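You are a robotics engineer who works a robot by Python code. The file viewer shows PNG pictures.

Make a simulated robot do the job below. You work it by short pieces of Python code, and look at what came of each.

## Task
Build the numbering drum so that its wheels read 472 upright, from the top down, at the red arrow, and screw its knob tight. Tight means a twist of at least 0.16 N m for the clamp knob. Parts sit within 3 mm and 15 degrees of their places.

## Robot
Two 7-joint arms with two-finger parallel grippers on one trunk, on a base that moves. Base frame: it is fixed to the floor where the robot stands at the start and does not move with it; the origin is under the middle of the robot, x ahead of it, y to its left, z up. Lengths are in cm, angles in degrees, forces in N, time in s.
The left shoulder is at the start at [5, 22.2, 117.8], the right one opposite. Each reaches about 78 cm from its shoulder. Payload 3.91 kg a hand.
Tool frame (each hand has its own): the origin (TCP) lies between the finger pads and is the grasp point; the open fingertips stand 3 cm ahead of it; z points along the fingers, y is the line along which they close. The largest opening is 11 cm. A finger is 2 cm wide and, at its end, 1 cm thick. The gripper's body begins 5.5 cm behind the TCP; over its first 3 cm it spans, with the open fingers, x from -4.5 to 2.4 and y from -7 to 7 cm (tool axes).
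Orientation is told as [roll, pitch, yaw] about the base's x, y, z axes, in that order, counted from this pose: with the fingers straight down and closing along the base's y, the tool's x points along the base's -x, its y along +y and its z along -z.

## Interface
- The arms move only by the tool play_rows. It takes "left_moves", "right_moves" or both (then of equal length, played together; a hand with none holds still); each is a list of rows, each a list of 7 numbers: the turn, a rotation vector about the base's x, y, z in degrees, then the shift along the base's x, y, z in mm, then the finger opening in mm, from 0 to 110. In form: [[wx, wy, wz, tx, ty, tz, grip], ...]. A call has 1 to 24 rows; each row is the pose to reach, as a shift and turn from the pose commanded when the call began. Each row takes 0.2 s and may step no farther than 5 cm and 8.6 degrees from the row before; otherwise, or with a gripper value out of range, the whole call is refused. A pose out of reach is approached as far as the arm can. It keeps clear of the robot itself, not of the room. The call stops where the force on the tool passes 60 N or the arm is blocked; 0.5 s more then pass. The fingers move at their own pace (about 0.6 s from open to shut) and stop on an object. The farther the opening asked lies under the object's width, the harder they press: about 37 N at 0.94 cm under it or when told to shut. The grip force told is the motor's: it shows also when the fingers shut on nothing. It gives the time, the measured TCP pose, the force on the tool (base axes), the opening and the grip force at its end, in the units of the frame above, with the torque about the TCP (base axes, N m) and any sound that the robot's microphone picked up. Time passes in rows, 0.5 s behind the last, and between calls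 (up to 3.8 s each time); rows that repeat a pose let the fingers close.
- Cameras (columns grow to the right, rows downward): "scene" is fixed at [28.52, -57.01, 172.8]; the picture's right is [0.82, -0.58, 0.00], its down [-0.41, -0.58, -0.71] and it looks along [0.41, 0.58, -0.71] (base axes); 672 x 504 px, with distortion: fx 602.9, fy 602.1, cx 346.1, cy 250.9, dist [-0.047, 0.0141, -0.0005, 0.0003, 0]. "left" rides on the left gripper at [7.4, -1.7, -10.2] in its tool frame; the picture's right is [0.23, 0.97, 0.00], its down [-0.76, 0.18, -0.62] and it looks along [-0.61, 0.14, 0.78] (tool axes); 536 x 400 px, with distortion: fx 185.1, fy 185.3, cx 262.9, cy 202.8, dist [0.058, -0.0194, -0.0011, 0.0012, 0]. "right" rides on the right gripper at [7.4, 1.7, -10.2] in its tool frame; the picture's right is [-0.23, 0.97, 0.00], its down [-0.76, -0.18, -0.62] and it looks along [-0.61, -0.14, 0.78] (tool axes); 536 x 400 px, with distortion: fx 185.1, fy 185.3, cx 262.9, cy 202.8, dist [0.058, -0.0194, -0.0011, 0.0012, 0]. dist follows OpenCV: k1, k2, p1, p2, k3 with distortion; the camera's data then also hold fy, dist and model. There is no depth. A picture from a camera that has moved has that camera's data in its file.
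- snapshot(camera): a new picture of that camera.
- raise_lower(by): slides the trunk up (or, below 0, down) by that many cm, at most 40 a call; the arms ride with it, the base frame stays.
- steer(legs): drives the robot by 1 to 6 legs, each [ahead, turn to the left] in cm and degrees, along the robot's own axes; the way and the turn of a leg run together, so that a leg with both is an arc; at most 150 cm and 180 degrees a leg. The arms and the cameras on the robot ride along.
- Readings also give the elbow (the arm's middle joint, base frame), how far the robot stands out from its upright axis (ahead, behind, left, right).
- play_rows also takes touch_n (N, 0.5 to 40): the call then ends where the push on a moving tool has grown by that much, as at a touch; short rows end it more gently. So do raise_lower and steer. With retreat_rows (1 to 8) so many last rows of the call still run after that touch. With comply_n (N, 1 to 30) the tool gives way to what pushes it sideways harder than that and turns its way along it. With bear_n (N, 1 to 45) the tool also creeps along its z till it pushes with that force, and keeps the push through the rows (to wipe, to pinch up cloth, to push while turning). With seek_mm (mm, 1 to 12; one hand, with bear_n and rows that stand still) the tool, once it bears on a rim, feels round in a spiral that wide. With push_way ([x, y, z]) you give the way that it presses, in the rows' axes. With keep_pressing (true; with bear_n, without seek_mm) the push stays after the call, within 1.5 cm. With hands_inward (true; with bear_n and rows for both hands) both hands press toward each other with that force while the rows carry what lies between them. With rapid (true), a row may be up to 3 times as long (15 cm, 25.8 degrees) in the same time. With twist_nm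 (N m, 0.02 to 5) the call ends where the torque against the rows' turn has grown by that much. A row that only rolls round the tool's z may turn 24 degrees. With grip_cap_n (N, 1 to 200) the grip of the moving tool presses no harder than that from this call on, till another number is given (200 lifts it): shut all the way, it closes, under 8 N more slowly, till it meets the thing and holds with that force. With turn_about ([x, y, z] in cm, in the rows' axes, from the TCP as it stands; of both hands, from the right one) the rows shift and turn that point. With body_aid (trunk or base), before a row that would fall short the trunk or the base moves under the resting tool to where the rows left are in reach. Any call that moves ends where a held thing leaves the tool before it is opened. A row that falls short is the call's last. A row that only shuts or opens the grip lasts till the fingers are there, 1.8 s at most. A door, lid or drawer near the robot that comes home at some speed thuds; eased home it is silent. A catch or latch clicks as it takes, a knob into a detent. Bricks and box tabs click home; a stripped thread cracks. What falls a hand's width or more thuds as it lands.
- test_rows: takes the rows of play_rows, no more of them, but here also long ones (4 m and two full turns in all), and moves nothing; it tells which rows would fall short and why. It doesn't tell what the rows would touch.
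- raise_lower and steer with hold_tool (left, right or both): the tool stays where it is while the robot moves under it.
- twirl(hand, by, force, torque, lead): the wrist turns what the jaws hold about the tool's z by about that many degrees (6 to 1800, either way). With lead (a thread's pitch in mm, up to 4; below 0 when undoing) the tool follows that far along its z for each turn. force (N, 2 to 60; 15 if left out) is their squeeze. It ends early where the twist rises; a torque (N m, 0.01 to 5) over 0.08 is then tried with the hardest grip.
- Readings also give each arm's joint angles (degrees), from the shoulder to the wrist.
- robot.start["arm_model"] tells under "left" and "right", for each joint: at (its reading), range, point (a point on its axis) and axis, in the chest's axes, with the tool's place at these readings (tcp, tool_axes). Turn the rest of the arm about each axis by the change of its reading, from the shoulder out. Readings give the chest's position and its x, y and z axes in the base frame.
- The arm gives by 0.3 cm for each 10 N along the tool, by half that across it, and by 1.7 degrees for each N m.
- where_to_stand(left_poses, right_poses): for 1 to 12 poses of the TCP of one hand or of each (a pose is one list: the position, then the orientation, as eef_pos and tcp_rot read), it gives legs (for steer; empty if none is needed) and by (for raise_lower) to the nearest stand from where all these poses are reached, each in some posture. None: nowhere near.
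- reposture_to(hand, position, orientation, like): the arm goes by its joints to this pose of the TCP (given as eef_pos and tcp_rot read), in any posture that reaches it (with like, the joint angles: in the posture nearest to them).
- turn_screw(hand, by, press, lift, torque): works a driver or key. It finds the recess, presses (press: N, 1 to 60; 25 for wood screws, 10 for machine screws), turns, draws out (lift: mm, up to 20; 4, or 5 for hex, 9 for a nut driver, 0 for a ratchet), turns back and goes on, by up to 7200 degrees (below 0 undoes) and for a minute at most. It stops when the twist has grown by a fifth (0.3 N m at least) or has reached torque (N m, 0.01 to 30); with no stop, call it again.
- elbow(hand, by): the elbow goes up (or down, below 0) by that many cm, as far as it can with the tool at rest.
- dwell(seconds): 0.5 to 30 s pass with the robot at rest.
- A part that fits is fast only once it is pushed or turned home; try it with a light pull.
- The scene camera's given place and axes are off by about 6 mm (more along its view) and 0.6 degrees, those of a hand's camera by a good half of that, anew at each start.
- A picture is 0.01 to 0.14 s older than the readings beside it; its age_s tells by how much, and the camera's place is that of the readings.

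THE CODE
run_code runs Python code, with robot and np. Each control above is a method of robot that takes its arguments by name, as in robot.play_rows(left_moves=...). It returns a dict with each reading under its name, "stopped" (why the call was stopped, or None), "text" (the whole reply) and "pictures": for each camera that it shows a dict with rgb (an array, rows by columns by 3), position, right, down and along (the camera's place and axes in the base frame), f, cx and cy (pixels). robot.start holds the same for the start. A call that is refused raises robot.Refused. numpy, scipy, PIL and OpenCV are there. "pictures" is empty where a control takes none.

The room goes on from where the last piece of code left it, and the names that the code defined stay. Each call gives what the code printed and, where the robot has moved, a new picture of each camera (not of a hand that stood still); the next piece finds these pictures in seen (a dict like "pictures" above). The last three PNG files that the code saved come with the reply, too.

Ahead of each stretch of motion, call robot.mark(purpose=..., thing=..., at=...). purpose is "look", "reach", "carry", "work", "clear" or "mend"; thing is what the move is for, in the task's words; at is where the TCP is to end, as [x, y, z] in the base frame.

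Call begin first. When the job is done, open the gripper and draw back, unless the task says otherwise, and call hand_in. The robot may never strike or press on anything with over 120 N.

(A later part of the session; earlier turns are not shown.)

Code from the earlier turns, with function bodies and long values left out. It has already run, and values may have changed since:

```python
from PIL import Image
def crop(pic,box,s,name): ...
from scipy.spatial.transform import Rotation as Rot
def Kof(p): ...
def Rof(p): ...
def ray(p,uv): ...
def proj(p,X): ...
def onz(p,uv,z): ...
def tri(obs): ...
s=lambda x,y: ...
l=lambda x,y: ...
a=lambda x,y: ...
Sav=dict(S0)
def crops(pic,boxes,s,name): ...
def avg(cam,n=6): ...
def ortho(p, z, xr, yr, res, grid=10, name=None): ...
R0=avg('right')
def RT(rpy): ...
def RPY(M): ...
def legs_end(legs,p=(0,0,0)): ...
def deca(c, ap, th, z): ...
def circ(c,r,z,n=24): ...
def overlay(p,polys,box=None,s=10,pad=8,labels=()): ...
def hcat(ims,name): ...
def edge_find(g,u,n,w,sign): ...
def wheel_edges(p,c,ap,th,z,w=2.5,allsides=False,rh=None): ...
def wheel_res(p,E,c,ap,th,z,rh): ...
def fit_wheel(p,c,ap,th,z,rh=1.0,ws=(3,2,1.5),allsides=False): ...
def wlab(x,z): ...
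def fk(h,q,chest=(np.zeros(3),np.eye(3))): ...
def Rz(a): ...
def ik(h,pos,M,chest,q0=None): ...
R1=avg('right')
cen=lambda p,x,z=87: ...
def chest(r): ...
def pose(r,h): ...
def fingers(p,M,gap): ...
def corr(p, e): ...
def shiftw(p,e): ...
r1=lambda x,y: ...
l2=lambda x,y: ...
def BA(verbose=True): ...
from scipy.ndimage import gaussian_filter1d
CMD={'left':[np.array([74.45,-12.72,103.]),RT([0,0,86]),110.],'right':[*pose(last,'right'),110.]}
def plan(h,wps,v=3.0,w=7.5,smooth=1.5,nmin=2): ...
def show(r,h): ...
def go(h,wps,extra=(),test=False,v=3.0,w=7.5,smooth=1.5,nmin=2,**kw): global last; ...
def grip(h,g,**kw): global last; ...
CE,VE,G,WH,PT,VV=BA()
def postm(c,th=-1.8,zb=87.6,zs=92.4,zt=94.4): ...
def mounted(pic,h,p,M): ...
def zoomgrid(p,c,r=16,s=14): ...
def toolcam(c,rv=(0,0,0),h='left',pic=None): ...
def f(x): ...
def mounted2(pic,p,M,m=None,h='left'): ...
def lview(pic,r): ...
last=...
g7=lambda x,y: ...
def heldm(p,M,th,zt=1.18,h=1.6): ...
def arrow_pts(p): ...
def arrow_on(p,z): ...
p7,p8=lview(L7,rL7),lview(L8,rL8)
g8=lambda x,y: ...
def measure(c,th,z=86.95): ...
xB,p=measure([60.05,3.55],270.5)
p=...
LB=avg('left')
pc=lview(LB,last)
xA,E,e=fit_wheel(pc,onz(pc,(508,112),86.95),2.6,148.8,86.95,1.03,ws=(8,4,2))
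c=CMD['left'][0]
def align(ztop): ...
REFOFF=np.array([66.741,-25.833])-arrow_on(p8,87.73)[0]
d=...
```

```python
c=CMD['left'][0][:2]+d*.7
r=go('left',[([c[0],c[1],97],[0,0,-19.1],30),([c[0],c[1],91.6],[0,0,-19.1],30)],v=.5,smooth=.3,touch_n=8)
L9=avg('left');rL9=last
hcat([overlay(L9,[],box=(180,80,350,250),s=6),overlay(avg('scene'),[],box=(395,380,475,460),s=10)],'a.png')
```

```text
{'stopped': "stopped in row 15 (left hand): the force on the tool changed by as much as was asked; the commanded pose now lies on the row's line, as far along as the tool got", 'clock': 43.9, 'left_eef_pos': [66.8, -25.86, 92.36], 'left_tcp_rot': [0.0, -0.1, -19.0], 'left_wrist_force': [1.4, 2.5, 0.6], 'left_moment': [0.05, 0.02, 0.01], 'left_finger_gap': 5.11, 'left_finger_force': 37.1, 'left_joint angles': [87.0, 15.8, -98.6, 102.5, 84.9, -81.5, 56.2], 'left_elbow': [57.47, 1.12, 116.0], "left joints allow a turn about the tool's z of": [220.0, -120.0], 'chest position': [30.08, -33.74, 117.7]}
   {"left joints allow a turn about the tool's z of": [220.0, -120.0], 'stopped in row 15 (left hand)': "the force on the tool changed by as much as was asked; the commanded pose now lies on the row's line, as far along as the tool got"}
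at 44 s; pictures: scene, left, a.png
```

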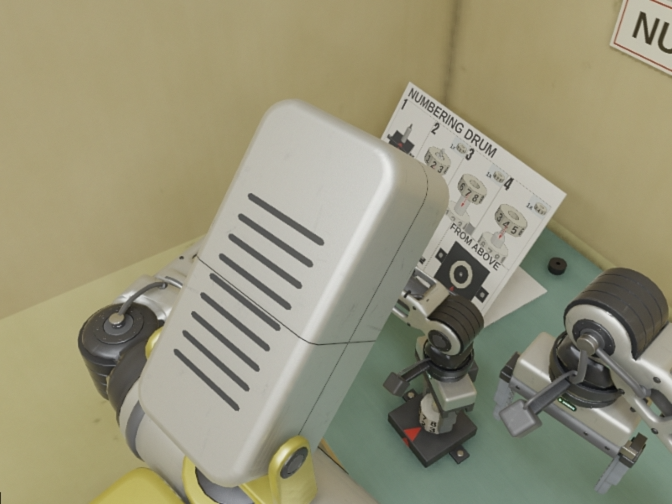

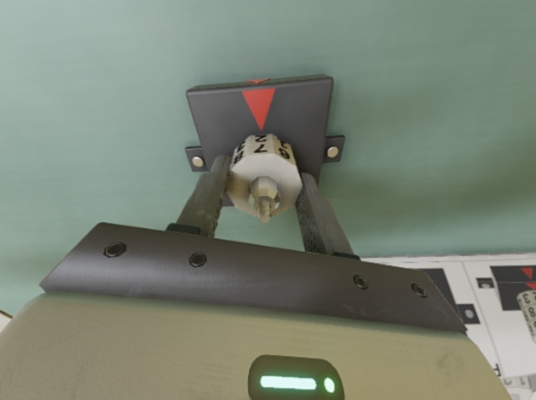

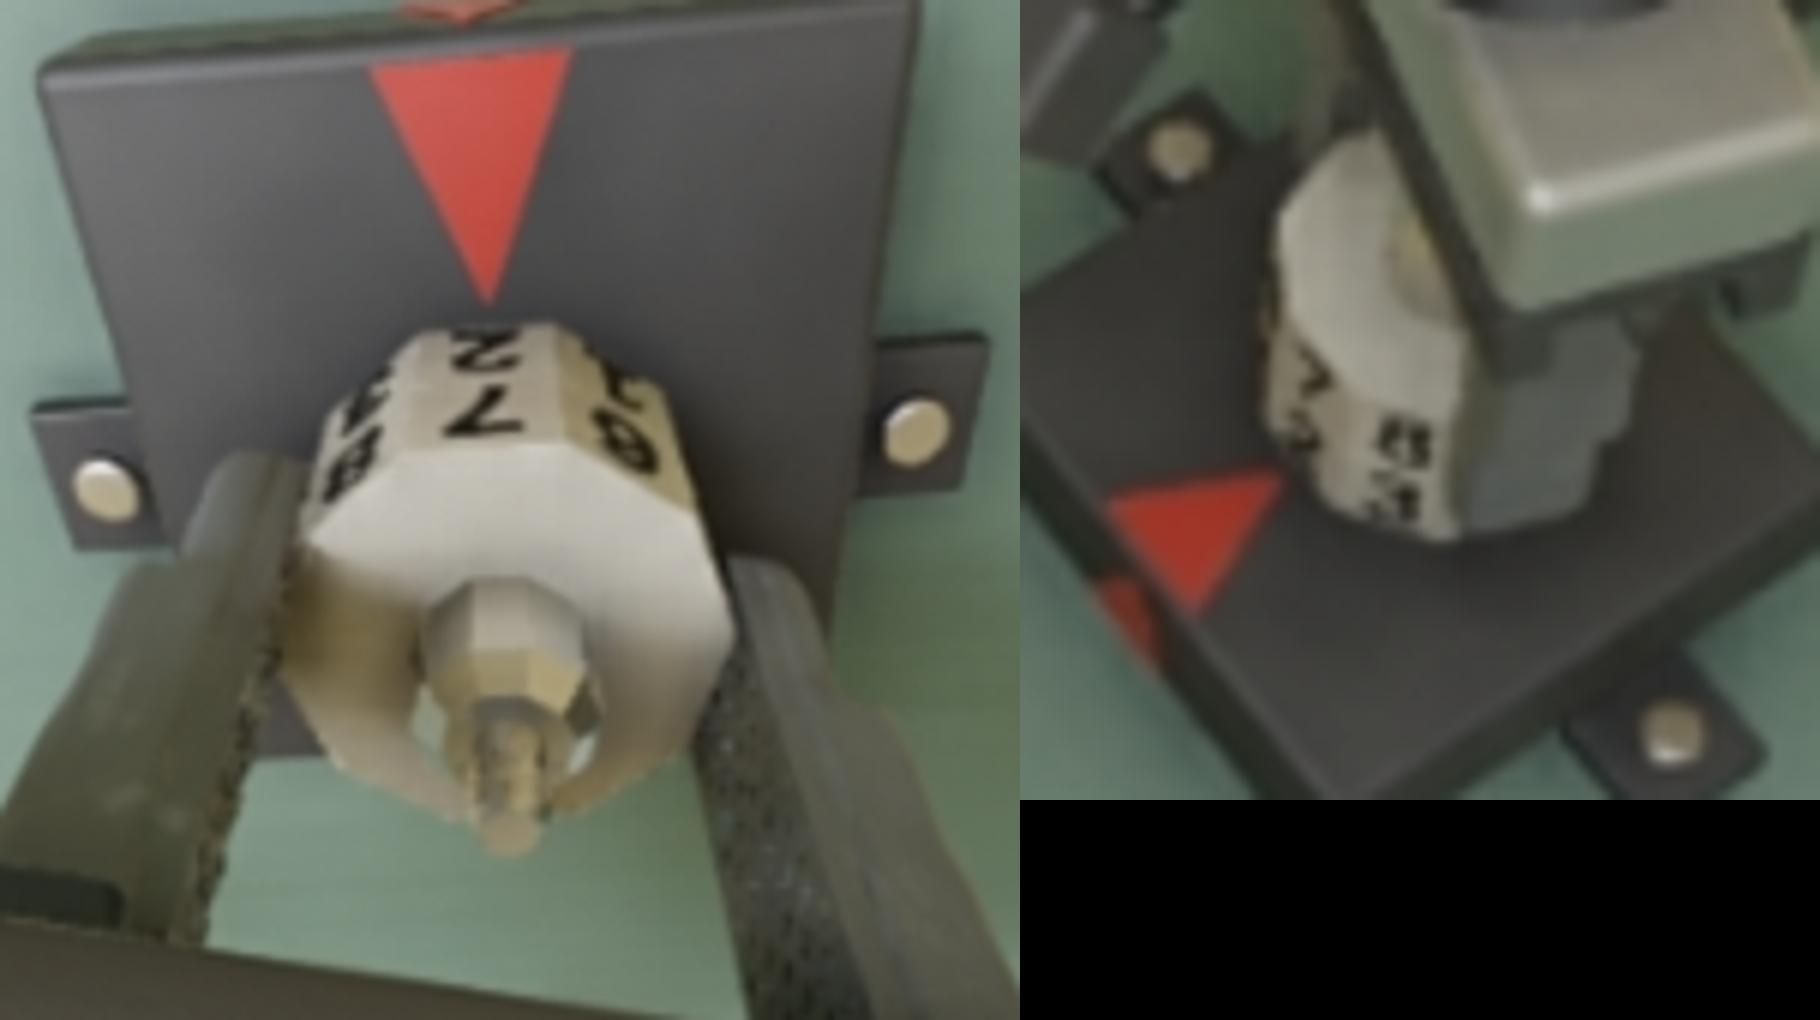

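```python
robot.mark(purpose='clear',thing='second wheel (7)',at=[66.8,-25.85,99])
grip('left',66)
robot.mark(purpose='reach',thing='third wheel (to read 4)',at=[60.42,17.45,88.2])
c=CMD['left'][0]
r=go('left',[([c[0],c[1],99.6],[0,0,-17],70),([60.42,17.45,95.5],[0,0,94.4],70),([60.42,17.45,89.7],[0,0,94.4],70)],v=3.2,smooth=1.2)
xA,p=measure(xA,148.4)
```

```text
{'stopped': None, 'clock': 44.5, 'left_eef_pos': [66.73, -26.07, 92.46], 'left_tcp_rot': [0.0, -0.1, -19.0], 'left_wrist_force': [-0.1, 0.0, 1.2], 'left_mean force': [0.45, 1.16, 0.59], 'left_moment': [0.02, 0.01, 0.0], 'left_finger_gap': 6.61, 'left_finger_force': 0.1, 'left_joint angles': [87.0, 15.5, -98.6, 102.6, 84.9, -81.5, 56.6], 'left_elbow': [57.55, 0.96, 115.61], "left joints allow a turn about the tool's z of": [220.0, -120.0], 'chest position': [30.08, -33.77, 117.71]}
   {'left_mean force': [0.45, 1.16, 0.59], 'right_mean force': [-0.21, -0.07, 0.22], "left joints allow a turn about the tool's z of": [220.0, -120.0]}
{'stopped': None, 'clock': 49.2, 'left_eef_pos': [60.33, 17.24, 89.86], 'left_tcp_rot': [0.0, 0.5, 94.3], 'left_wrist_force': [0.1, -0.8, -1.0], 'left_moment': [0.04, 0.0, -0.02], 'left_finger_gap': 6.91, 'left_finger_force': 0.0, 'left_joint angles': [83.6, 77.3, -99.2, 95.6, 87.4, -74.8, 100.9], 'left_elbow': [32.65, 18.78, 116.63], "left joints allow a turn about the tool's z of": [270.0, -70.0], 'chest position': [30.09, -33.77, 117.69]}
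   {"left joints allow a turn about the tool's z of": [270.0, -70.0]}
wheel [ 60.525  17.2     2.594 149.689   1.024] 0.008358029725642036 in tool [ 0.029 -0.192  2.91 ]
at 49 s; pictures: scene, left, a.png
```

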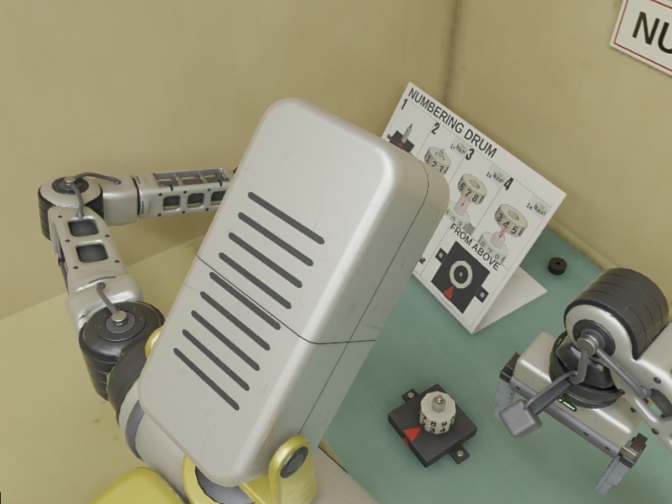

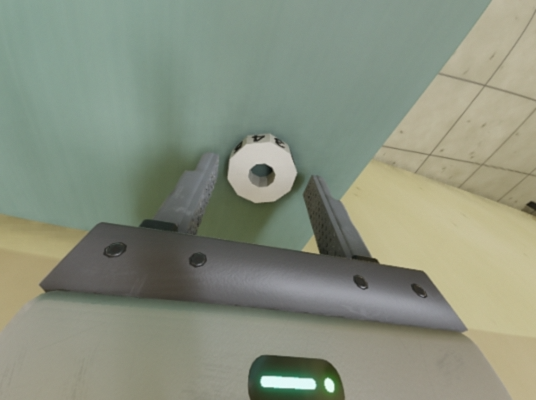

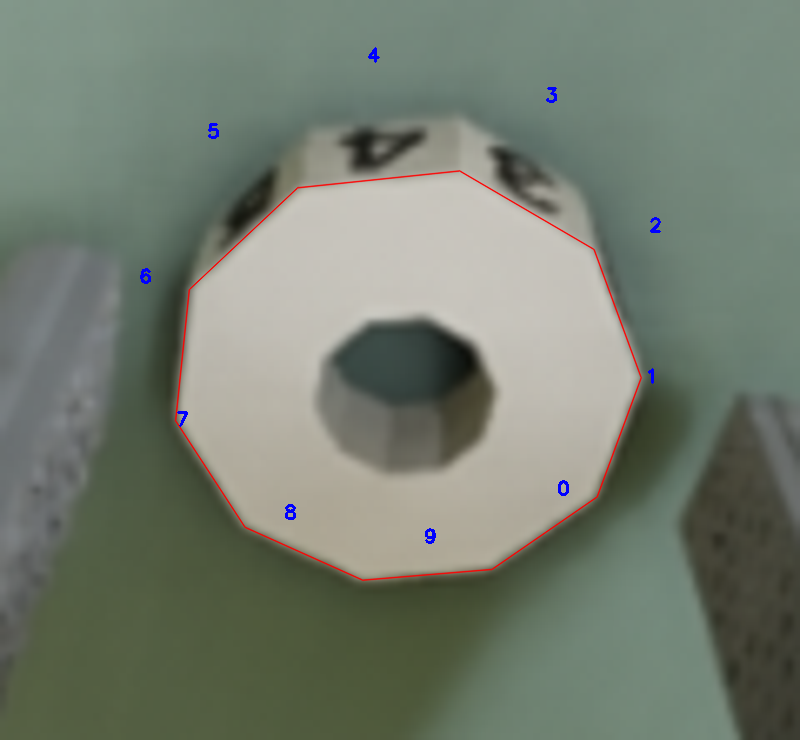

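```python
c=CMD['left'][0][:2]+(xA[:2]-p[:2])*.8
go('left',[([c[0],c[1],88.15],[0,0,95.3],63)],touch_n=4,nmin=3)
if not last['stopped']:
    grip('left',30)
    x,p=measure(xA,149.3)
    if 5.0<last['left_finger_gap']<5.2:
        robot.mark(purpose='carry',thing='third wheel (4) onto the post',at=[66.8,-25.8,94.1])
        off=Rz(-19.2-95.3)@np.r_[x[:2]-p[:2],0]
        t=np.array([66.78,-25.79])-off[:2]
        r=go('left',[([c[0],c[1],92.5],[0,0,93],30),([65.5,-18,98.8],[0,0,-2],30),([t[0],t[1],98.3],[0,0,-19.2],30)],v=2.8)
        if r and not last['stopped']: d,x=align(91.2)
```

```text
{'stopped': None, 'clock': 50.6, 'left_eef_pos': [60.66, 17.33, 88.11], 'left_tcp_rot': [0.1, 0.4, 95.3], 'left_wrist_force': [-0.7, -0.2, 0.0], 'left_moment': [0.01, 0.01, 0.0], 'left_finger_gap': 6.17, 'left_finger_force': 0.1, 'left_joint angles': [81.5, 76.1, -99.8, 93.9, 87.0, -72.2, 101.7], 'left_elbow': [33.16, 18.64, 116.04], "left joints allow a turn about the tool's z of": [270.0, -70.0], 'chest position': [30.09, -33.76, 117.69]}
   {"left joints allow a turn about the tool's z of": [270.0, -70.0]}
{'stopped': None, 'clock': 51.0, 'left_eef_pos': [60.66, 17.32, 88.12], 'left_tcp_rot': [0.1, 0.4, 95.3], 'left_wrist_force': [0.1, -0.3, 0.3], 'left_mean force': [-0.29, -0.01, 0.12], 'left_moment': [0.01, 0.02, 0.03], 'left_finger_gap': 5.09, 'left_finger_force': 36.8, 'left_joint angles': [81.5, 76.1, -99.7, 93.9, 87.0, -72.2, 101.7], 'left_elbow': [33.16, 18.64, 116.04], "left joints allow a turn about the tool's z of": [270.0, -70.0], 'chest position': [30.09, -33.77, 117.69]}
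   {'left_mean force': [-0.29, -0.01, 0.12], 'right_mean force': [0.05, 0.11, -0.17], "left joints allow a turn about the tool's z of": [270.0, -70.0]}
wheel [ 60.7    17.201   2.566 148.428   1.023] 0.015217664916178819 in tool [ 0.114 -0.031  1.171]
{'stopped': None, 'clock': 55.1, 'left_eef_pos': [67.0, -26.1, 98.37], 'left_tcp_rot': [-0.1, 0.3, -19.1], 'left_wrist_force': [-0.3, -0.9, -0.6], 'left_moment': [0.03, 0.0, 0.02], 'left_finger_gap': 5.09, 'left_finger_force': 37.0, 'left_joint angles': [91.6, 15.6, -92.7, 102.7, 91.2, -87.5, 55.9], 'left_elbow': [57.67, 1.12, 118.53], "left joints allow a turn about the tool's z of": [220.0, -120.0], 'chest position': [30.16, -33.82, 117.95]}
   {"left joints allow a turn about the tool's z of": [220.0, -120.0]}
wheel [ 66.876 -26.091   2.559 105.712   1.034] 0.01264348398062698 arrow [ 62.153 -25.628] 2.9587515390121553 post [ 66.773 -25.79 ] shift [-0.103  0.3  ]
at 55 s; pictures: scene, left, a.png
```

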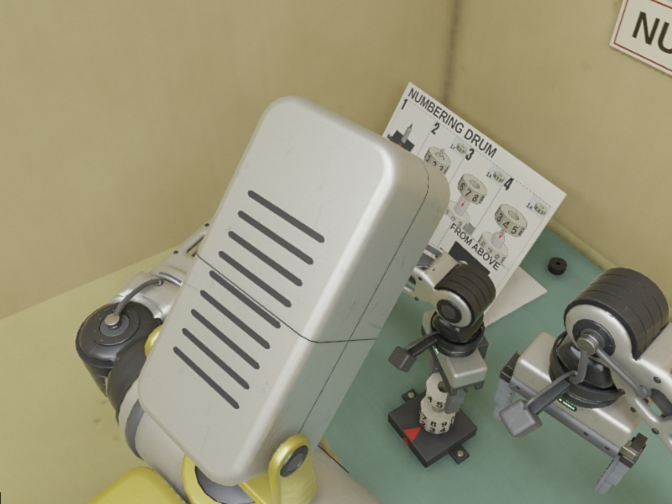

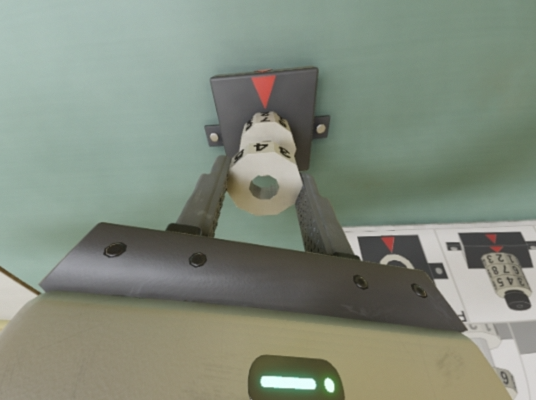

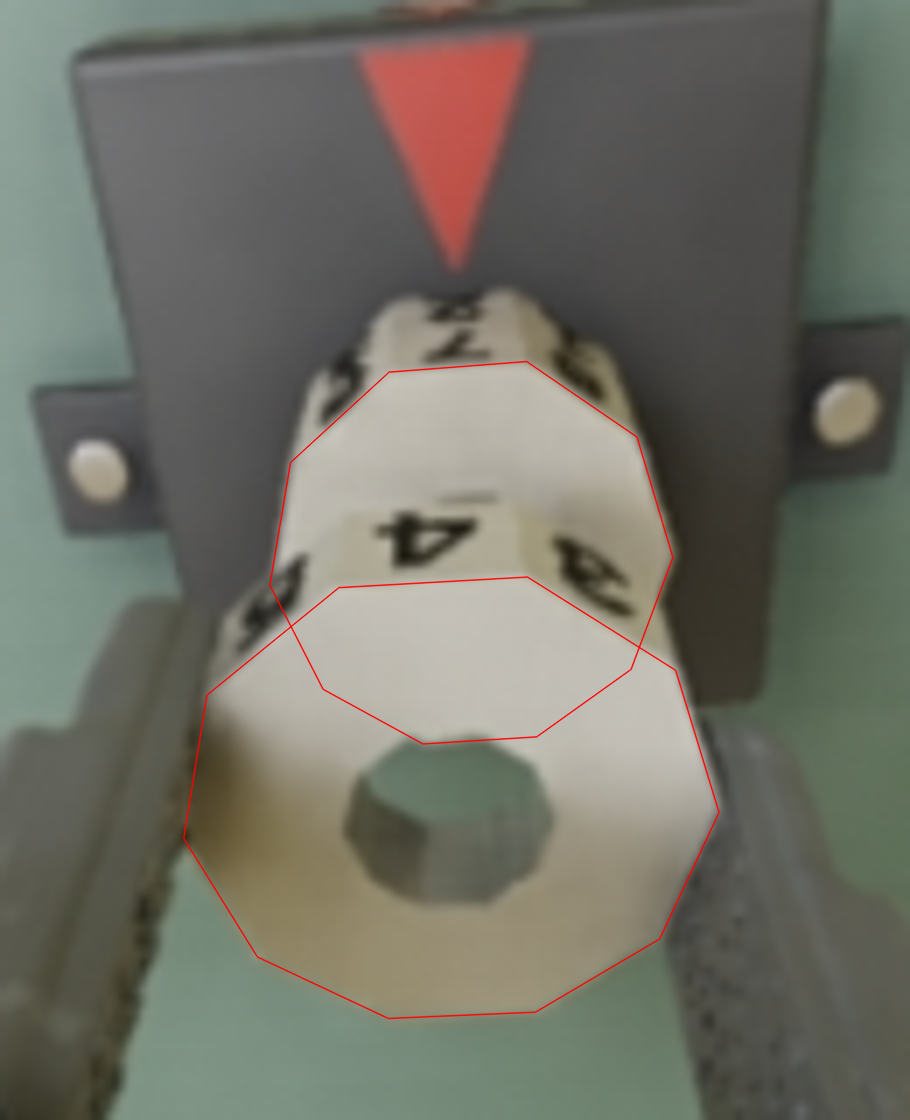

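```python
c=CMD['left'][0][:2]+[-.13,.26]
r=go('left',[([c[0],c[1],97.3],[0,0,-19.2],30),([c[0],c[1],93.4],[0,0,-19.2],30)],v=.45,smooth=.3,touch_n=8)
L10=avg('left');rL10=last
hcat([overlay(L10,[],box=(180,70,350,240),s=6),overlay(avg('scene'),[],box=(395,375,475,455),s=10)],'a.png')
```

```text
{'stopped': "stopped in row 13 (left hand): the force on the tool changed by as much as was asked; the commanded pose now lies on the row's line, as far along as the tool got", 'clock': 58.3, 'left_eef_pos': [66.77, -25.82, 94.23], 'left_tcp_rot': [-0.1, -0.2, -18.9], 'left_wrist_force': [2.3, -2.1, -0.7], 'left_moment': [-0.04, 0.0, 0.0], 'left_finger_gap': 5.09, 'left_finger_force': 37.0, 'left_joint angles': [88.7, 16.3, -96.9, 103.2, 87.0, -83.1, 56.2], 'left_elbow': [57.44, 1.05, 116.55], "left joints allow a turn about the tool's z of": [220.0, -120.0], 'chest position': [30.11, -33.78, 117.54]}
   {"left joints allow a turn about the tool's z of": [220.0, -120.0], 'stopped in row 13 (left hand)': "the force on the tool changed by as much as was asked; the commanded pose now lies on the row's line, as far along as the tool got"}
at 58 s; pictures: scene, left, a.png
```

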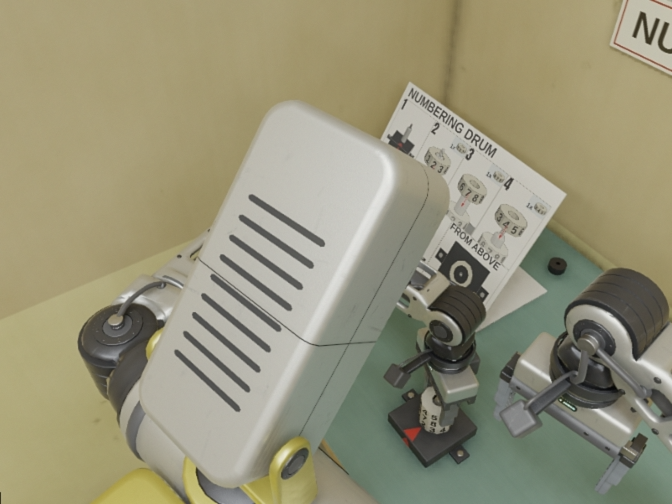

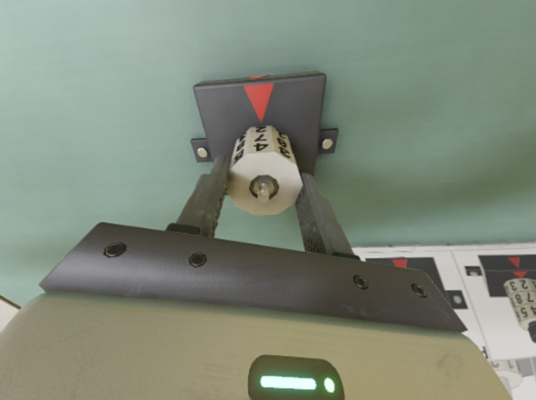

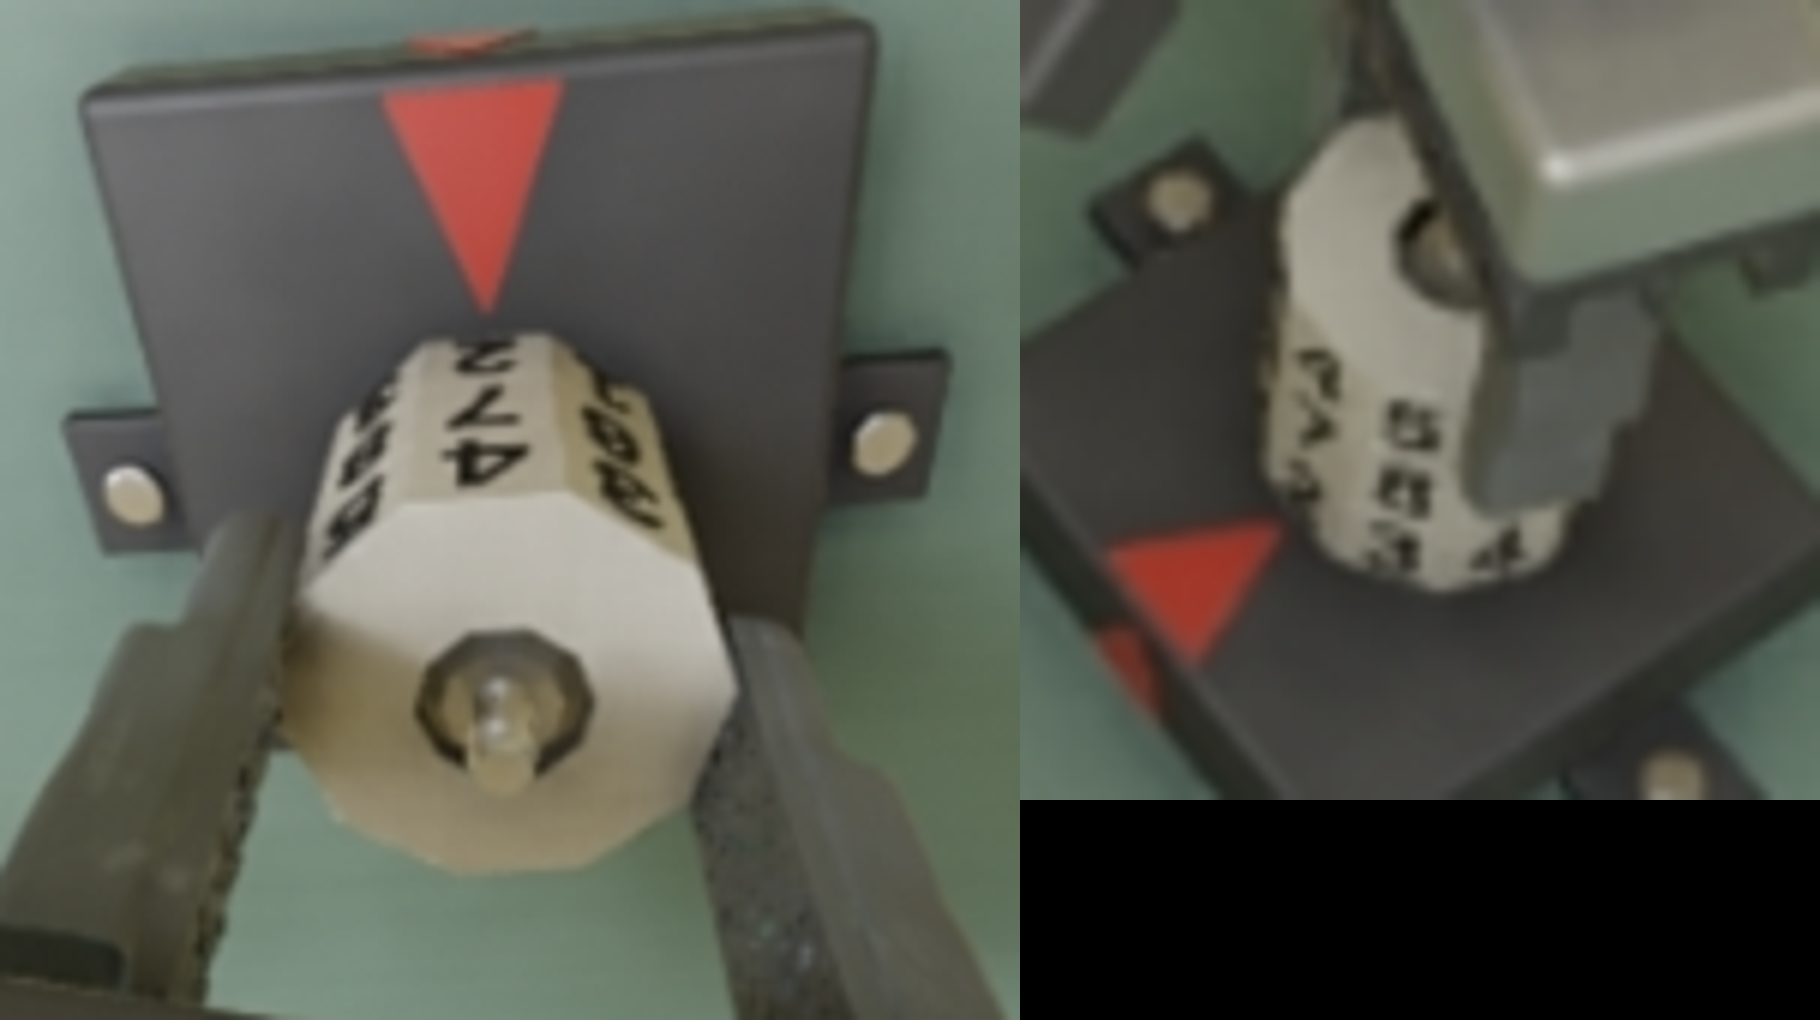

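```python
Sc=corr(Sav,CE['scene']);ZT=85.15
for h in (1.8,2.0,2.2): print(h,onz(Sc,(537+338/16-.5,245+295/16-.5),ZT+h))
K=onz(Sc,(537+338/16-.5,245+295/16-.5),ZT+2.0)
im1=overlay(Sc,[circ(K,1.8,ZT+2),circ(K,1.8,ZT),circ(K,.42,ZT+2)],s=700)
BR=onz(Sc,a(617,1190),ZT);BL=onz(Sc,a(57,610),ZT);FT=onz(Sc,a(955,994),ZT+.2);print(BR,BL,FT)
ex=(FT-BR);ex[2]=0;ex/=np.linalg.norm(ex);ey=np.cross([0,0,1],ex)
d_=ray(Sc,a(1043,557));TR=Sc['position']+d_*((BR-Sc['position'])@ey)/(d_@ey);print('card top right',TR)
print('table back edge',onz(Sc,a(1043,765),ZT),onz(Sc,a(1125,842),ZT),onz(Sc,a(960,690),ZT))
p10=lview(L10,rL10)
x,E,e=fit_wheel(p10,[66.7,-25.8],2.6,106.4,93.0,1.03,ws=(4,3,2));print(x)
im2=overlay(p10,[deca(x,x[2],x[3],93.0),circ(x,.3,94.3),circ(x,.4,94.0)],s=800)
hcat([im1,im2],'a.png')
def segd(P,A,B):
    t=np.clip((P-A)@(B-A)/((B-A)@(B-A)),0,1);return np.linalg.norm(P-A-t[...,None]*(B-A),axis=-1)
def card_d(P):
    P=np.atleast_2d(P);w=np.clip((P-BR)@ey,0,42);return segd(P-w[:,None]*ey,BR,TR)
def clearance(q,ch,h='right'):
    p,M,pts=fk(h,q,ch)
    body=np.array([[x,y,z] for x in (-4.5,0,3) for y in (-8,-4,0,4,8) for z in (-5.5,-8.5,-11)])@M.T+p
    cam=p+M@[8.2,1.9,-11.5];t=np.linspace(0,1,15)[:,None]
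    fore=pts[3]+(pts[5]-pts[3])*t;wr=pts[5]+(p+M@[0,0,-8]-pts[5])*t
    return dict(body=card_d(body).min(),cam=card_d(cam).min()-2.5,fore=card_d(fore).min()-5,wrist=card_d(wr).min()-5,bodyz=body[:,2].min()-ZT,camz=cam[2]-2.5-ZT,maxx=max(body[:,0].max(),cam[0]+2.5))
ch=(np.array([30.1,-33.8,117.7]),Rz(46));qr=np.array(last['right_joint angles'])
for roll in (0,180):
  for tilt,az in ((40,40),(45,35),(45,45),(50,35),(50,45),(45,55)):
    M=RT([0,-tilt,az])@Rz(roll);tp=np.array([K[0],K[1],ZT+1.4])-M[:,2]*2.2
    q,e=ik('right',tp,M,ch,[80,40,-80,50,-100,40,-140+roll]);print(roll,tilt,az,q.round(),round(e,2),{k:round(v,1) for k,v in clearance(q,ch).items()})
```

```text
1.8 [109.406 -13.821  86.95 ]
2.0 [109.218 -13.921  87.15 ]
2.2 [109.03  -14.022  87.35 ]
[ 84.445 -15.908  85.15 ] [86.547 26.45  85.15 ] [103.467 -16.764  85.35 ]
card top right [ 99.444 -16.583 111.552]
table back edge [117.908  -9.351  85.15 ] [117.025 -14.919  85.15 ] [118.699  -3.534  85.15 ]
[ 66.701 -25.826   2.582 106.453   1.048]
0 40 40 [  74.   40.  -92.   41.  -96.   33. -169.] 0.02 {'body': np.float64(5.1), 'cam': np.float64(6.8), 'fore': np.float64(2.3), 'wrist': np.float64(2.3), 'bodyz': np.float64(5.4), 'camz': np.float64(4.1), 'maxx': np.float64(113.2)}
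0 45 35 [  75.   42.  -98.   48. -112.   28. -146.] 0.0 {'body': np.float64(5.0), 'cam': np.float64(6.1), 'fore': np.float64(1.7), 'wrist': np.float64(1.7), 'bodyz': np.float64(4.7), 'camz': np.float64(2.8), 'maxx': np.float64(112.0)}
0 45 45 [  75.   44.  -99.   45.  -91.   24. -172.] 0.28 {'body': np.float64(5.2), 'cam': np.float64(8.3), 'fore': np.float64(3.9), 'wrist': np.float64(3.9), 'bodyz': np.float64(4.7), 'camz': np.float64(2.7), 'maxx': np.float64(113.0)}
0 50 35 [  72.   45.  -95.   52. -126.   25. -134.] 0.0 {'body': np.float64(5.1), 'cam': np.float64(6.6), 'fore': np.float64(2.4), 'wrist': np.float64(2.3), 'bodyz': np.float64(4.1), 'camz': np.float64(1.4), 'maxx': np.float64(111.3)}
0 50 45 [  73.   45.  -98.   48.  -95.   18. -169.] 0.03 {'body': np.float64(5.5), 'cam': np.float64(9.1), 'fore': np.float64(4.9), 'wrist': np.float64(4.8), 'bodyz': np.float64(4.0), 'camz': np.float64(1.4), 'maxx': np.float64(112.7)}
0 45 55 [  79.   46. -108.   51.  -90.   18. -172.] 2.51 {'body': np.float64(4.5), 'cam': np.float64(9.1), 'fore': np.float64(4.4), 'wrist': np.float64(4.2), 'bodyz': np.float64(4.1), 'camz': np.float64(2.3), 'maxx': np.float64(112.2)}
180 40 40 [  72.   40.  -85.   41. -101.   35.   11.] 0.0 {'body': np.float64(4.8), 'cam': np.float64(9.9), 'fore': np.float64(2.3), 'wrist': np.float64(2.3), 'bodyz': np.float64(4.4), 'camz': np.float64(14.7), 'maxx': np.float64(112.3)}
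180 45 35 [  72.   43.  -91.   48. -115.   30.   33.] 0.0 {'body': np.float64(4.8), 'cam': np.float64(8.9), 'fore': np.float64(1.7), 'wrist': np.float64(1.7), 'bodyz': np.float64(3.7), 'camz': np.float64(14.4), 'maxx': np.float64(111.1)}
180 45 45 [ 69.  43. -83.  44. -98.  29.   3.] 0.0 {'body': np.float64(5.3), 'cam': np.float64(9.6), 'fore': np.float64(4.2), 'wrist': np.float64(4.1), 'bodyz': np.float64(3.7), 'camz': np.float64(14.4), 'maxx': np.float64(112.5)}
180 50 35 [  70.   45.  -90.   52. -127.   26.   44.] 0.0 {'body': np.float64(5.1), 'cam': np.float64(8.3), 'fore': np.float64(2.4), 'wrist': np.float64(2.3), 'bodyz': np.float64(2.9), 'camz': np.float64(14.0), 'maxx': np.float64(110.6)}
180 50 45 [  68.   46.  -85.   48. -102.   22.    9.] 0.0 {'body': np.float64(5.5), 'cam': np.float64(9.1), 'fore': np.float64(5.0), 'wrist': np.float64(4.8), 'bodyz': np.float64(2.9), 'camz': np.float64(14.0), 'maxx': np.float64(112.1)}
180 45 55 [ 65.  41. -69.  36. -85.  35. -28.] 0.0 {'body': np.float64(5.8), 'cam': np.float64(10.2), 'fore': np.float64(6.5), 'wrist': np.float64(6.4), 'bodyz': np.float64(3.7), 'camz': np.float64(14.4), 'maxx': np.float64(113.9)}
at 58 s; pictures: a.png
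```

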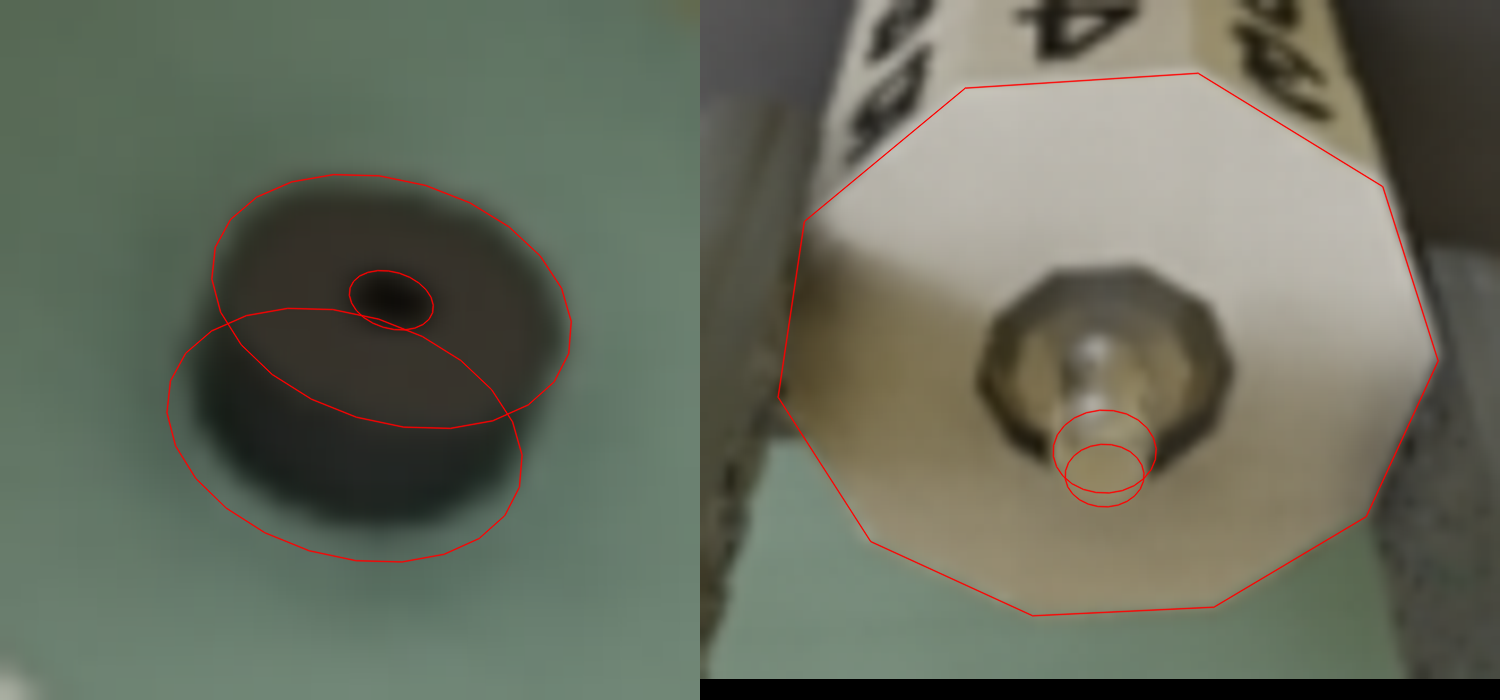

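```python
POSTC=np.array([66.72,-25.83]);K=np.array([109.6,-13.72])
robot.mark(purpose='clear',thing='third wheel (4)',at=[64,-17,108])
grip('left',70)
c=CMD['left'][0]
go('left',[([c[0],c[1],100.5],[0,0,-19],70),([64,-17,108],[0,0,0],70)])
robot.mark(purpose='reach',thing='clamp knob',at=[108.7,-14.7,88.3])
r=robot.steer(legs=[[0,34.5]]);last=r;print(r['text'])
```

```text
{'stopped': None, 'clock': 58.8, 'left_eef_pos': [66.72, -25.69, 94.15], 'left_tcp_rot': [0.1, 0.3, -18.9], 'left_wrist_force': [0.1, 0.5, 0.2], 'left_mean force': [1.03, -0.29, 0.56], 'left_moment': [0.0, 0.0, 0.01], 'left_finger_gap': 7.03, 'left_finger_force': 0.1, 'left_joint angles': [88.7, 16.3, -96.9, 103.2, 87.3, -83.4, 56.2], 'left_elbow': [57.44, 1.05, 116.55], "left joints allow a turn about the tool's z of": [220.0, -120.0], 'chest position': [30.09, -33.76, 117.55]}
   {'left_mean force': [1.03, -0.29, 0.56], 'right_mean force': [-0.17, 0.12, 0.04], "left joints allow a turn about the tool's z of": [220.0, -120.0]}
{'stopped': None, 'clock': 60.8, 'left_eef_pos': [64.01, -16.86, 107.8], 'left_tcp_rot': [0.1, 0.3, -0.3], 'left_wrist_force': [-0.5, -0.6, -0.1], 'left_moment': [0.04, -0.01, -0.01], 'left_finger_gap': 7.03, 'left_finger_force': 0.0, 'left_joint angles': [102.4, 34.0, -85.7, 113.5, 104.2, -96.3, 68.3], 'left_elbow': [51.76, 8.96, 123.36], "left joints allow a turn about the tool's z of": [240.0, -140.0], 'chest position': [30.1, -33.76, 117.5]}
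   {"left joints allow a turn about the tool's z of": [240.0, -140.0]}
clock: 63.1
left_eef_pos: [48.87, -0.88, 107.64]
left_tcp_rot: [0.1, 0.4, 33.3]
left_wrist_force: [-0.2, 0.4, -0.3]
left_moment: [-0.01, 0.0, 0.04]
left_finger_gap: 7.03
left_finger_force: 0.0
left_joint angles: [102.3, 33.9, -85.7, 113.5, 104.2, -96.3, 68.2]
left_elbow: [24.69, 13.58, 123.3]
right_eef_pos: [63.24, -25.37, 117.22]
right_tcp_rot: [0.0, 0.0, 45.9]
right_wrist_force: [0.4, -0.2, -0.4]
right_moment: [-0.01, -0.04, -0.01]
right_finger_gap: 10.96
right_finger_force: 0.0
right_joint angles: [101.9, 48.4, -60.3, 124.7, -59.0, 115.5, -94.3]
right_elbow: [79.1, -45.56, 122.57]
trunk travel left (down, up): [-41.7, 6.5]
robot x, y, heading: [30.22, -33.71, 45.6]
stands out: [41.4, 29.3, 43.1, 50.2]
chest position: [30.09, -33.75, 117.5]
chest axes: [[0.6961, 0.718, 0.0], [-0.718, 0.6961, -0.0001], [0.0, 0.0001, 1.0]]
at 63 s; pictures: scene, right, left
```

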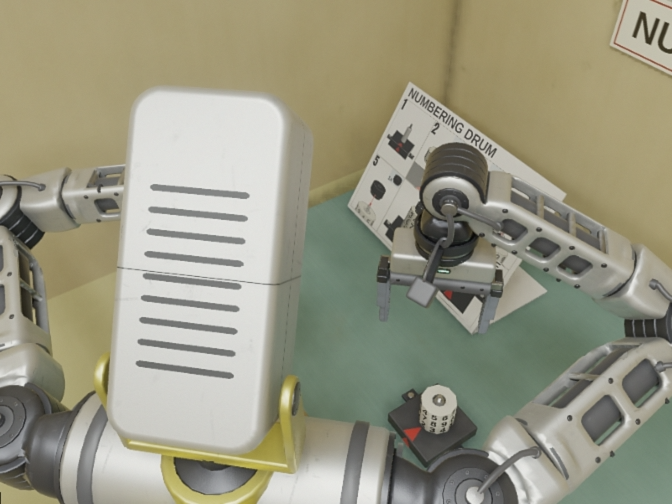

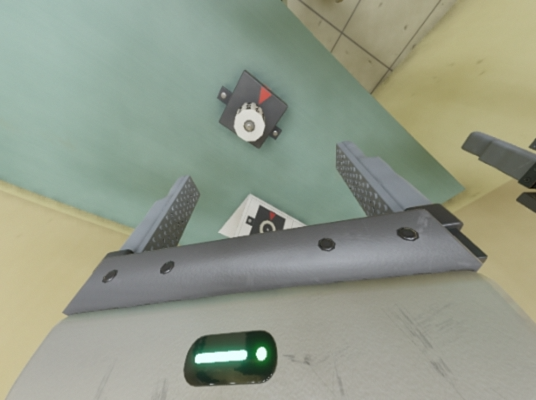

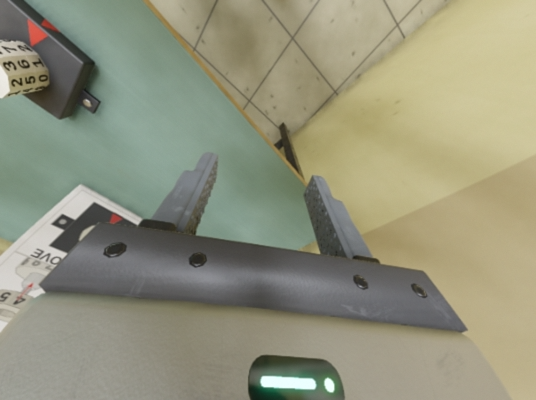

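```python
CMD['right']=[*pose(last,'right'),110.];CMD['left']=[*pose(last,'left'),70.]
R8=avg('right');rR8=last
def ori(yaw,tilt,az):
    # hand with this yaw, then leaned by tilt so that the fingers point toward az
    ax=Rz(az)@[0,-1,0]
    return Rot.from_rotvec(ax*np.radians(tilt)).as_matrix()@RT([0,0,yaw])
def path(h,keys,n,sm=.07):
    # keys: (u, x,y,z, yaw,tilt,az, grip)
    keys=np.array(keys,float);tt=np.linspace(0,1,801)
    Z=np.array([np.interp(tt,keys[:,0],keys[:,k]) for k in range(1,8)]).T
    Zp=np.vstack([2*Z[0]-Z[:0:-1],Z,2*Z[-1]-Z[-2::-1]]);Z=gaussian_filter1d(Zp,sm*800,axis=0)[800:1601]
    sp=np.ones(n);sp[[0,-1]]=.5;sp[[1,-2]]=.85;u=np.cumsum(sp)/sp.sum()
    V=np.array([np.interp(u,tt,Z[:,k]) for k in range(7)]).T
    p0,M0,_=CMD[h];rows=[];poses=[];prev=np.zeros(3)
    for v in V:
        M=ori(*v[3:6]);rv=np.degrees(Rot.from_matrix(M@M0.T).as_rotvec());nr=np.linalg.norm(rv)
        if nr>1:
            alt=rv*(1-360/nr)
            if np.linalg.norm(alt-prev)<np.linalg.norm(rv-prev): rv=alt
        prev=rv;rows.append([*rv,*((v[:3]-p0)*10),min(110,v[6])]);poses.append((v[:3],M))
    return np.round(rows,3).tolist(),poses
def simulate(h,poses,q=None,every=2):
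    q=np.array(last[h+'_joint angles']) if q is None else q;ch=chest(last)
    for i,(p,M) in enumerate(poses):
        q,e=ik(h,p,M,ch,q)
        if i%every==every-1 or i==len(poses)-1: print(i,p.round(1),q.round(),round(e,2),fk(h,q,ch)[2][3].round(),[round(float(v),1) for v in clearance(q,ch).values()])
    return q
TILT,AZ=42,50;YAW=AZ-180
Mg=ori(YAW,TILT,AZ);hd=Rz(AZ)@[1,0,0]
def graspT(K): return np.r_[K,ZT]+hd*.7+[0,0,.92]-Mg[:,2]*3
Tg=graspT(K);print(Tg,Mg)
p0=CMD['right'][0]
rows,poses=path('right',[(0,*p0,45.9,0,AZ,110),(.6,90,-34,104,45.9+(YAW-45.9)*.6,22,AZ,70),(1,105.8,-21.5,92,YAW,TILT,AZ,60)],24,.1)
q=simulate('right',poses)
simulate('right',[(poses[-1][0]+(Tg-poses[-1][0])*f,Mg) for f in (.33,.66,1)],q,1)
rg=rows[-1][:3]+list((Tg-p0)*10)+[60]
print(robot.test_rows(right_moves=rows)['text']);print(robot.test_rows(right_moves=rows[1:]+[rg])['text'])
R_=np.array(rows);print(np.linalg.norm(np.diff(R_[:,:3],axis=0),axis=1).max(),np.linalg.norm(np.diff(R_[:,3:6],axis=0),axis=1).max(),rows[-1])
```

```text
[108.76  -14.722  88.299] [[ 0.478  0.766  0.43 ]
 [ 0.569 -0.643  0.513]
 [ 0.669  0.    -0.743]]
1 [ 65.9 -26.2 115.9] [ 134.   58. -100.  126.  -57.   98. -101.] 0.0 [ 76. -53. 129.] [30.3, 43.4, 36.9, 31.8, 36.1, 39.5, 74.1]
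3 [ 69.8 -27.5 114. ] [ 137.   65. -107.  127.  -64.   96.  -93.] 0.0 [ 75. -56. 128.] [28.3, 39.7, 34.4, 28.4, 33.7, 37.2, 76.4]
5 [ 73.8 -28.8 112. ] [ 133.   72. -108.  127.  -72.   95.  -85.] 0.0 [ 75. -59. 125.] [23.5, 35.6, 31.5, 25.2, 31.1, 35.1, 78.3]
7 [ 77.7 -30.  110.1] [ 128.   79. -106.  125.  -80.   94.  -77.] 0.0 [ 75. -61. 122.] [18.9, 31.2, 29.0, 22.4, 28.6, 33.2, 82.8]
9 [ 81.6 -31.2 108.1] [ 120.   84. -103.  122.  -87.   90.  -70.] 0.0 [ 74. -63. 120.] [16.2, 26.6, 26.7, 19.9, 26.1, 31.6, 88.1]
11 [ 85.5 -32.2 106.1] [ 113.   87. -100.  117.  -91.   84.  -62.] 0.0 [ 73. -64. 119.] [15.0, 21.9, 24.7, 17.9, 23.6, 30.1, 92.8]
13 [ 89.3 -32.3 104. ] [105.  87. -98. 111. -94.  76. -52.] 0.0 [ 73. -64. 118.] [12.6, 17.3, 22.7, 15.9, 20.6, 28.6, 96.8]
15 [ 92.9 -31.  101.6] [ 98.  85. -96. 105. -96.  66. -40.] 0.0 [ 74. -63. 118.] [11.8, 12.5, 20.0, 13.4, 17.4, 27.0, 100.1]
17 [ 96.5 -28.8  99.1] [ 91.  80. -95.  97. -98.  57. -26.] 0.0 [ 75. -61. 117.] [11.8, 8.2, 16.9, 10.6, 14.3, 25.1, 102.6]
19 [100.  -26.1  96.4] [ 84.  74. -93.  87. -98.  47. -14.] 0.0 [ 77. -58. 116.] [7.5, 5.7, 13.8, 8.4, 11.5, 22.9, 105.7]
21 [103.5 -23.4  93.8] [ 78.  66. -90.  75. -97.  39.  -3.] 0.0 [ 78. -54. 115.] [4.4, 6.6, 11.1, 7.6, 9.2, 20.4, 109.0]
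23 [105.8 -21.5  92. ] [ 74.  60. -88.  65. -93.  34.   1.] 0.0 [ 78. -52. 113.] [4.4, 8.9, 9.8, 7.9, 7.9, 18.4, 111.0]
0 [106.8 -19.3  90.8] [ 73.  54. -86.  57. -91.  34.  -2.] 0.0 [ 79. -49. 112.] [3.8, 8.8, 7.8, 6.8, 6.7, 17.2, 112.0]
1 [107.8 -17.   89.6] [ 72.  48. -84.  47. -88.  34.  -8.] 0.0 [ 79. -45. 111.] [4.8, 9.4, 6.1, 5.8, 5.5, 15.9, 112.9]
2 [108.8 -14.7  88.3] [ 71.  39. -81.  33. -84.  35. -17.] 0.0 [ 78. -41. 110.] [5.9, 10.5, 4.7, 4.7, 4.2, 14.7, 114.0]
every row is in reach
every row is in reach
8.665927359492452 25.81739295513781 [42.31, 46.907, -164.458, 425.6, 38.7, -252.2, 60.0]
at 63 s; pictures: scene
```

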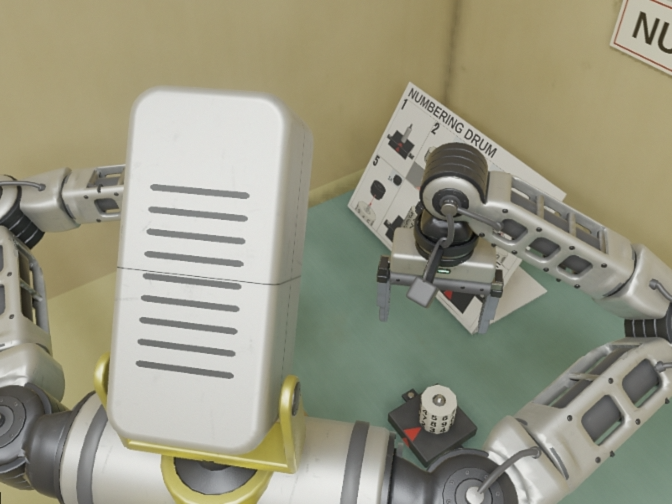

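```python
def path(h,keys,n,sm=.07,ease=(.5,.85)):
    keys=np.array(keys,float);tt=np.linspace(0,1,801)
    Z=np.array([np.interp(tt,keys[:,0],keys[:,k]) for k in range(1,8)]).T
    Zp=np.vstack([2*Z[0]-Z[:0:-1],Z,2*Z[-1]-Z[-2::-1]]);Z=gaussian_filter1d(Zp,sm*800,axis=0)[800:1601]
    sp=np.ones(n);sp[[0,-1]]=ease[0];sp[[1,-2]]=ease[1];u=np.cumsum(sp)/sp.sum()
    V=np.array([np.interp(u,tt,Z[:,k]) for k in range(7)]).T
    p0,M0,_=CMD[h];rows=[];poses=[];prev=np.zeros(3)
    for v in V:
        M=ori(*v[3:6]);rv=np.degrees(Rot.from_matrix(M@M0.T).as_rotvec());nr=np.linalg.norm(rv)
        if nr>1:
            alt=rv*(1-360/nr)
            if np.linalg.norm(alt-prev)<np.linalg.norm(rv-prev): rv=alt
        prev=rv;rows.append([*rv,*((v[:3]-p0)*10),float(np.clip(v[6],0,110))]);poses.append((v[:3],M))
    return np.round(rows,3).tolist(),poses
def run(h,rows,poses,**kw):
    global last
    t=robot.test_rows(**{h+'_moves':rows})['text']
    if 'would fall short' in t: print(t);return None
    r=robot.play_rows(**{h+'_moves':rows},**kw);last=r
    CMD[h]=[*pose(r,h),rows[-1][6]] if r['stopped'] else [*poses[-1],rows[-1][6]]
    show(r,h);return r
rows,poses=path('right',[(0,*p0,45.9,0,AZ,110),(.6,92,-36,103,45.9+(YAW-45.9)*.6,24,AZ,70),(1,106.5,-20.8,91.6,YAW,TILT,AZ,60)],24,.1,(.65,1))
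robot.mark(purpose='reach',thing='clamp knob',at=[108.76,-14.72,88.3])
r=run('right',rows,poses)
R9=avg('right');rR9=last
```

```text
{'stopped': None, 'clock': 68.7, 'right_eef_pos': [106.33, -20.9, 91.56], 'right_tcp_rot': [0.1, 41.9, -129.8], 'right_wrist_force': [0.6, 0.0, 0.1], 'right_moment': [0.01, 0.02, 0.0], 'right_finger_gap': 6.02, 'right_finger_force': 0.0, 'right_joint angles': [75.3, 58.4, -90.1, 61.9, -90.5, 33.3, -0.7], 'right_elbow': [78.87, -50.34, 112.88], "right joints allow a turn about the tool's z of": [170.0, -170.0], 'chest position': [30.09, -33.76, 117.52]}
   {"right joints allow a turn about the tool's z of": [170.0, -170.0]}
at 69 s; pictures: scene, right
```

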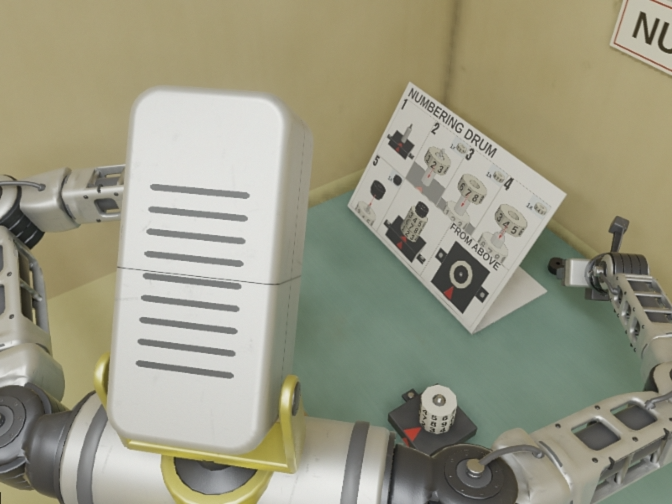

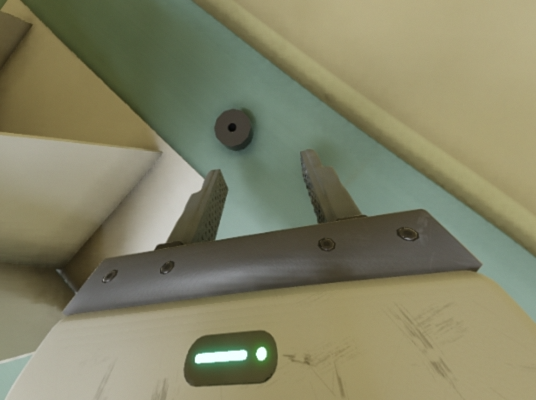

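```python
a1=np.hstack([zoomgrid(R8,(190,186)),zoomgrid(R9,(218,181)),zoomgrid(R9,(234,129),28,8)])
a2=np.hstack([zoomgrid(R8,(342,155)),zoomgrid(R9,(306,162)),zoomgrid(R1,(342,155))])
Image.fromarray(np.vstack([a1,a2])).save('a.png')
for pic,rr in ((R8,rR8),(R9,rR9),(R0,robot.start)):
    p,M=pose(rr,'right');print(M.T@(pic['position']-p),(Rof(pic)@M).ravel())
```

```text
[  7.385   1.658 -10.12 ] [-0.229  0.973 -0.001 -0.762 -0.18  -0.622 -0.606 -0.142  0.783]
[  7.44    1.74  -10.331] [-0.229  0.973  0.001 -0.761 -0.179 -0.623 -0.606 -0.143  0.782]
[  7.48    1.622 -10.133] [-0.229  0.973 -0.003 -0.76  -0.181 -0.624 -0.608 -0.141  0.781]
at 69 s; pictures: a.png
```

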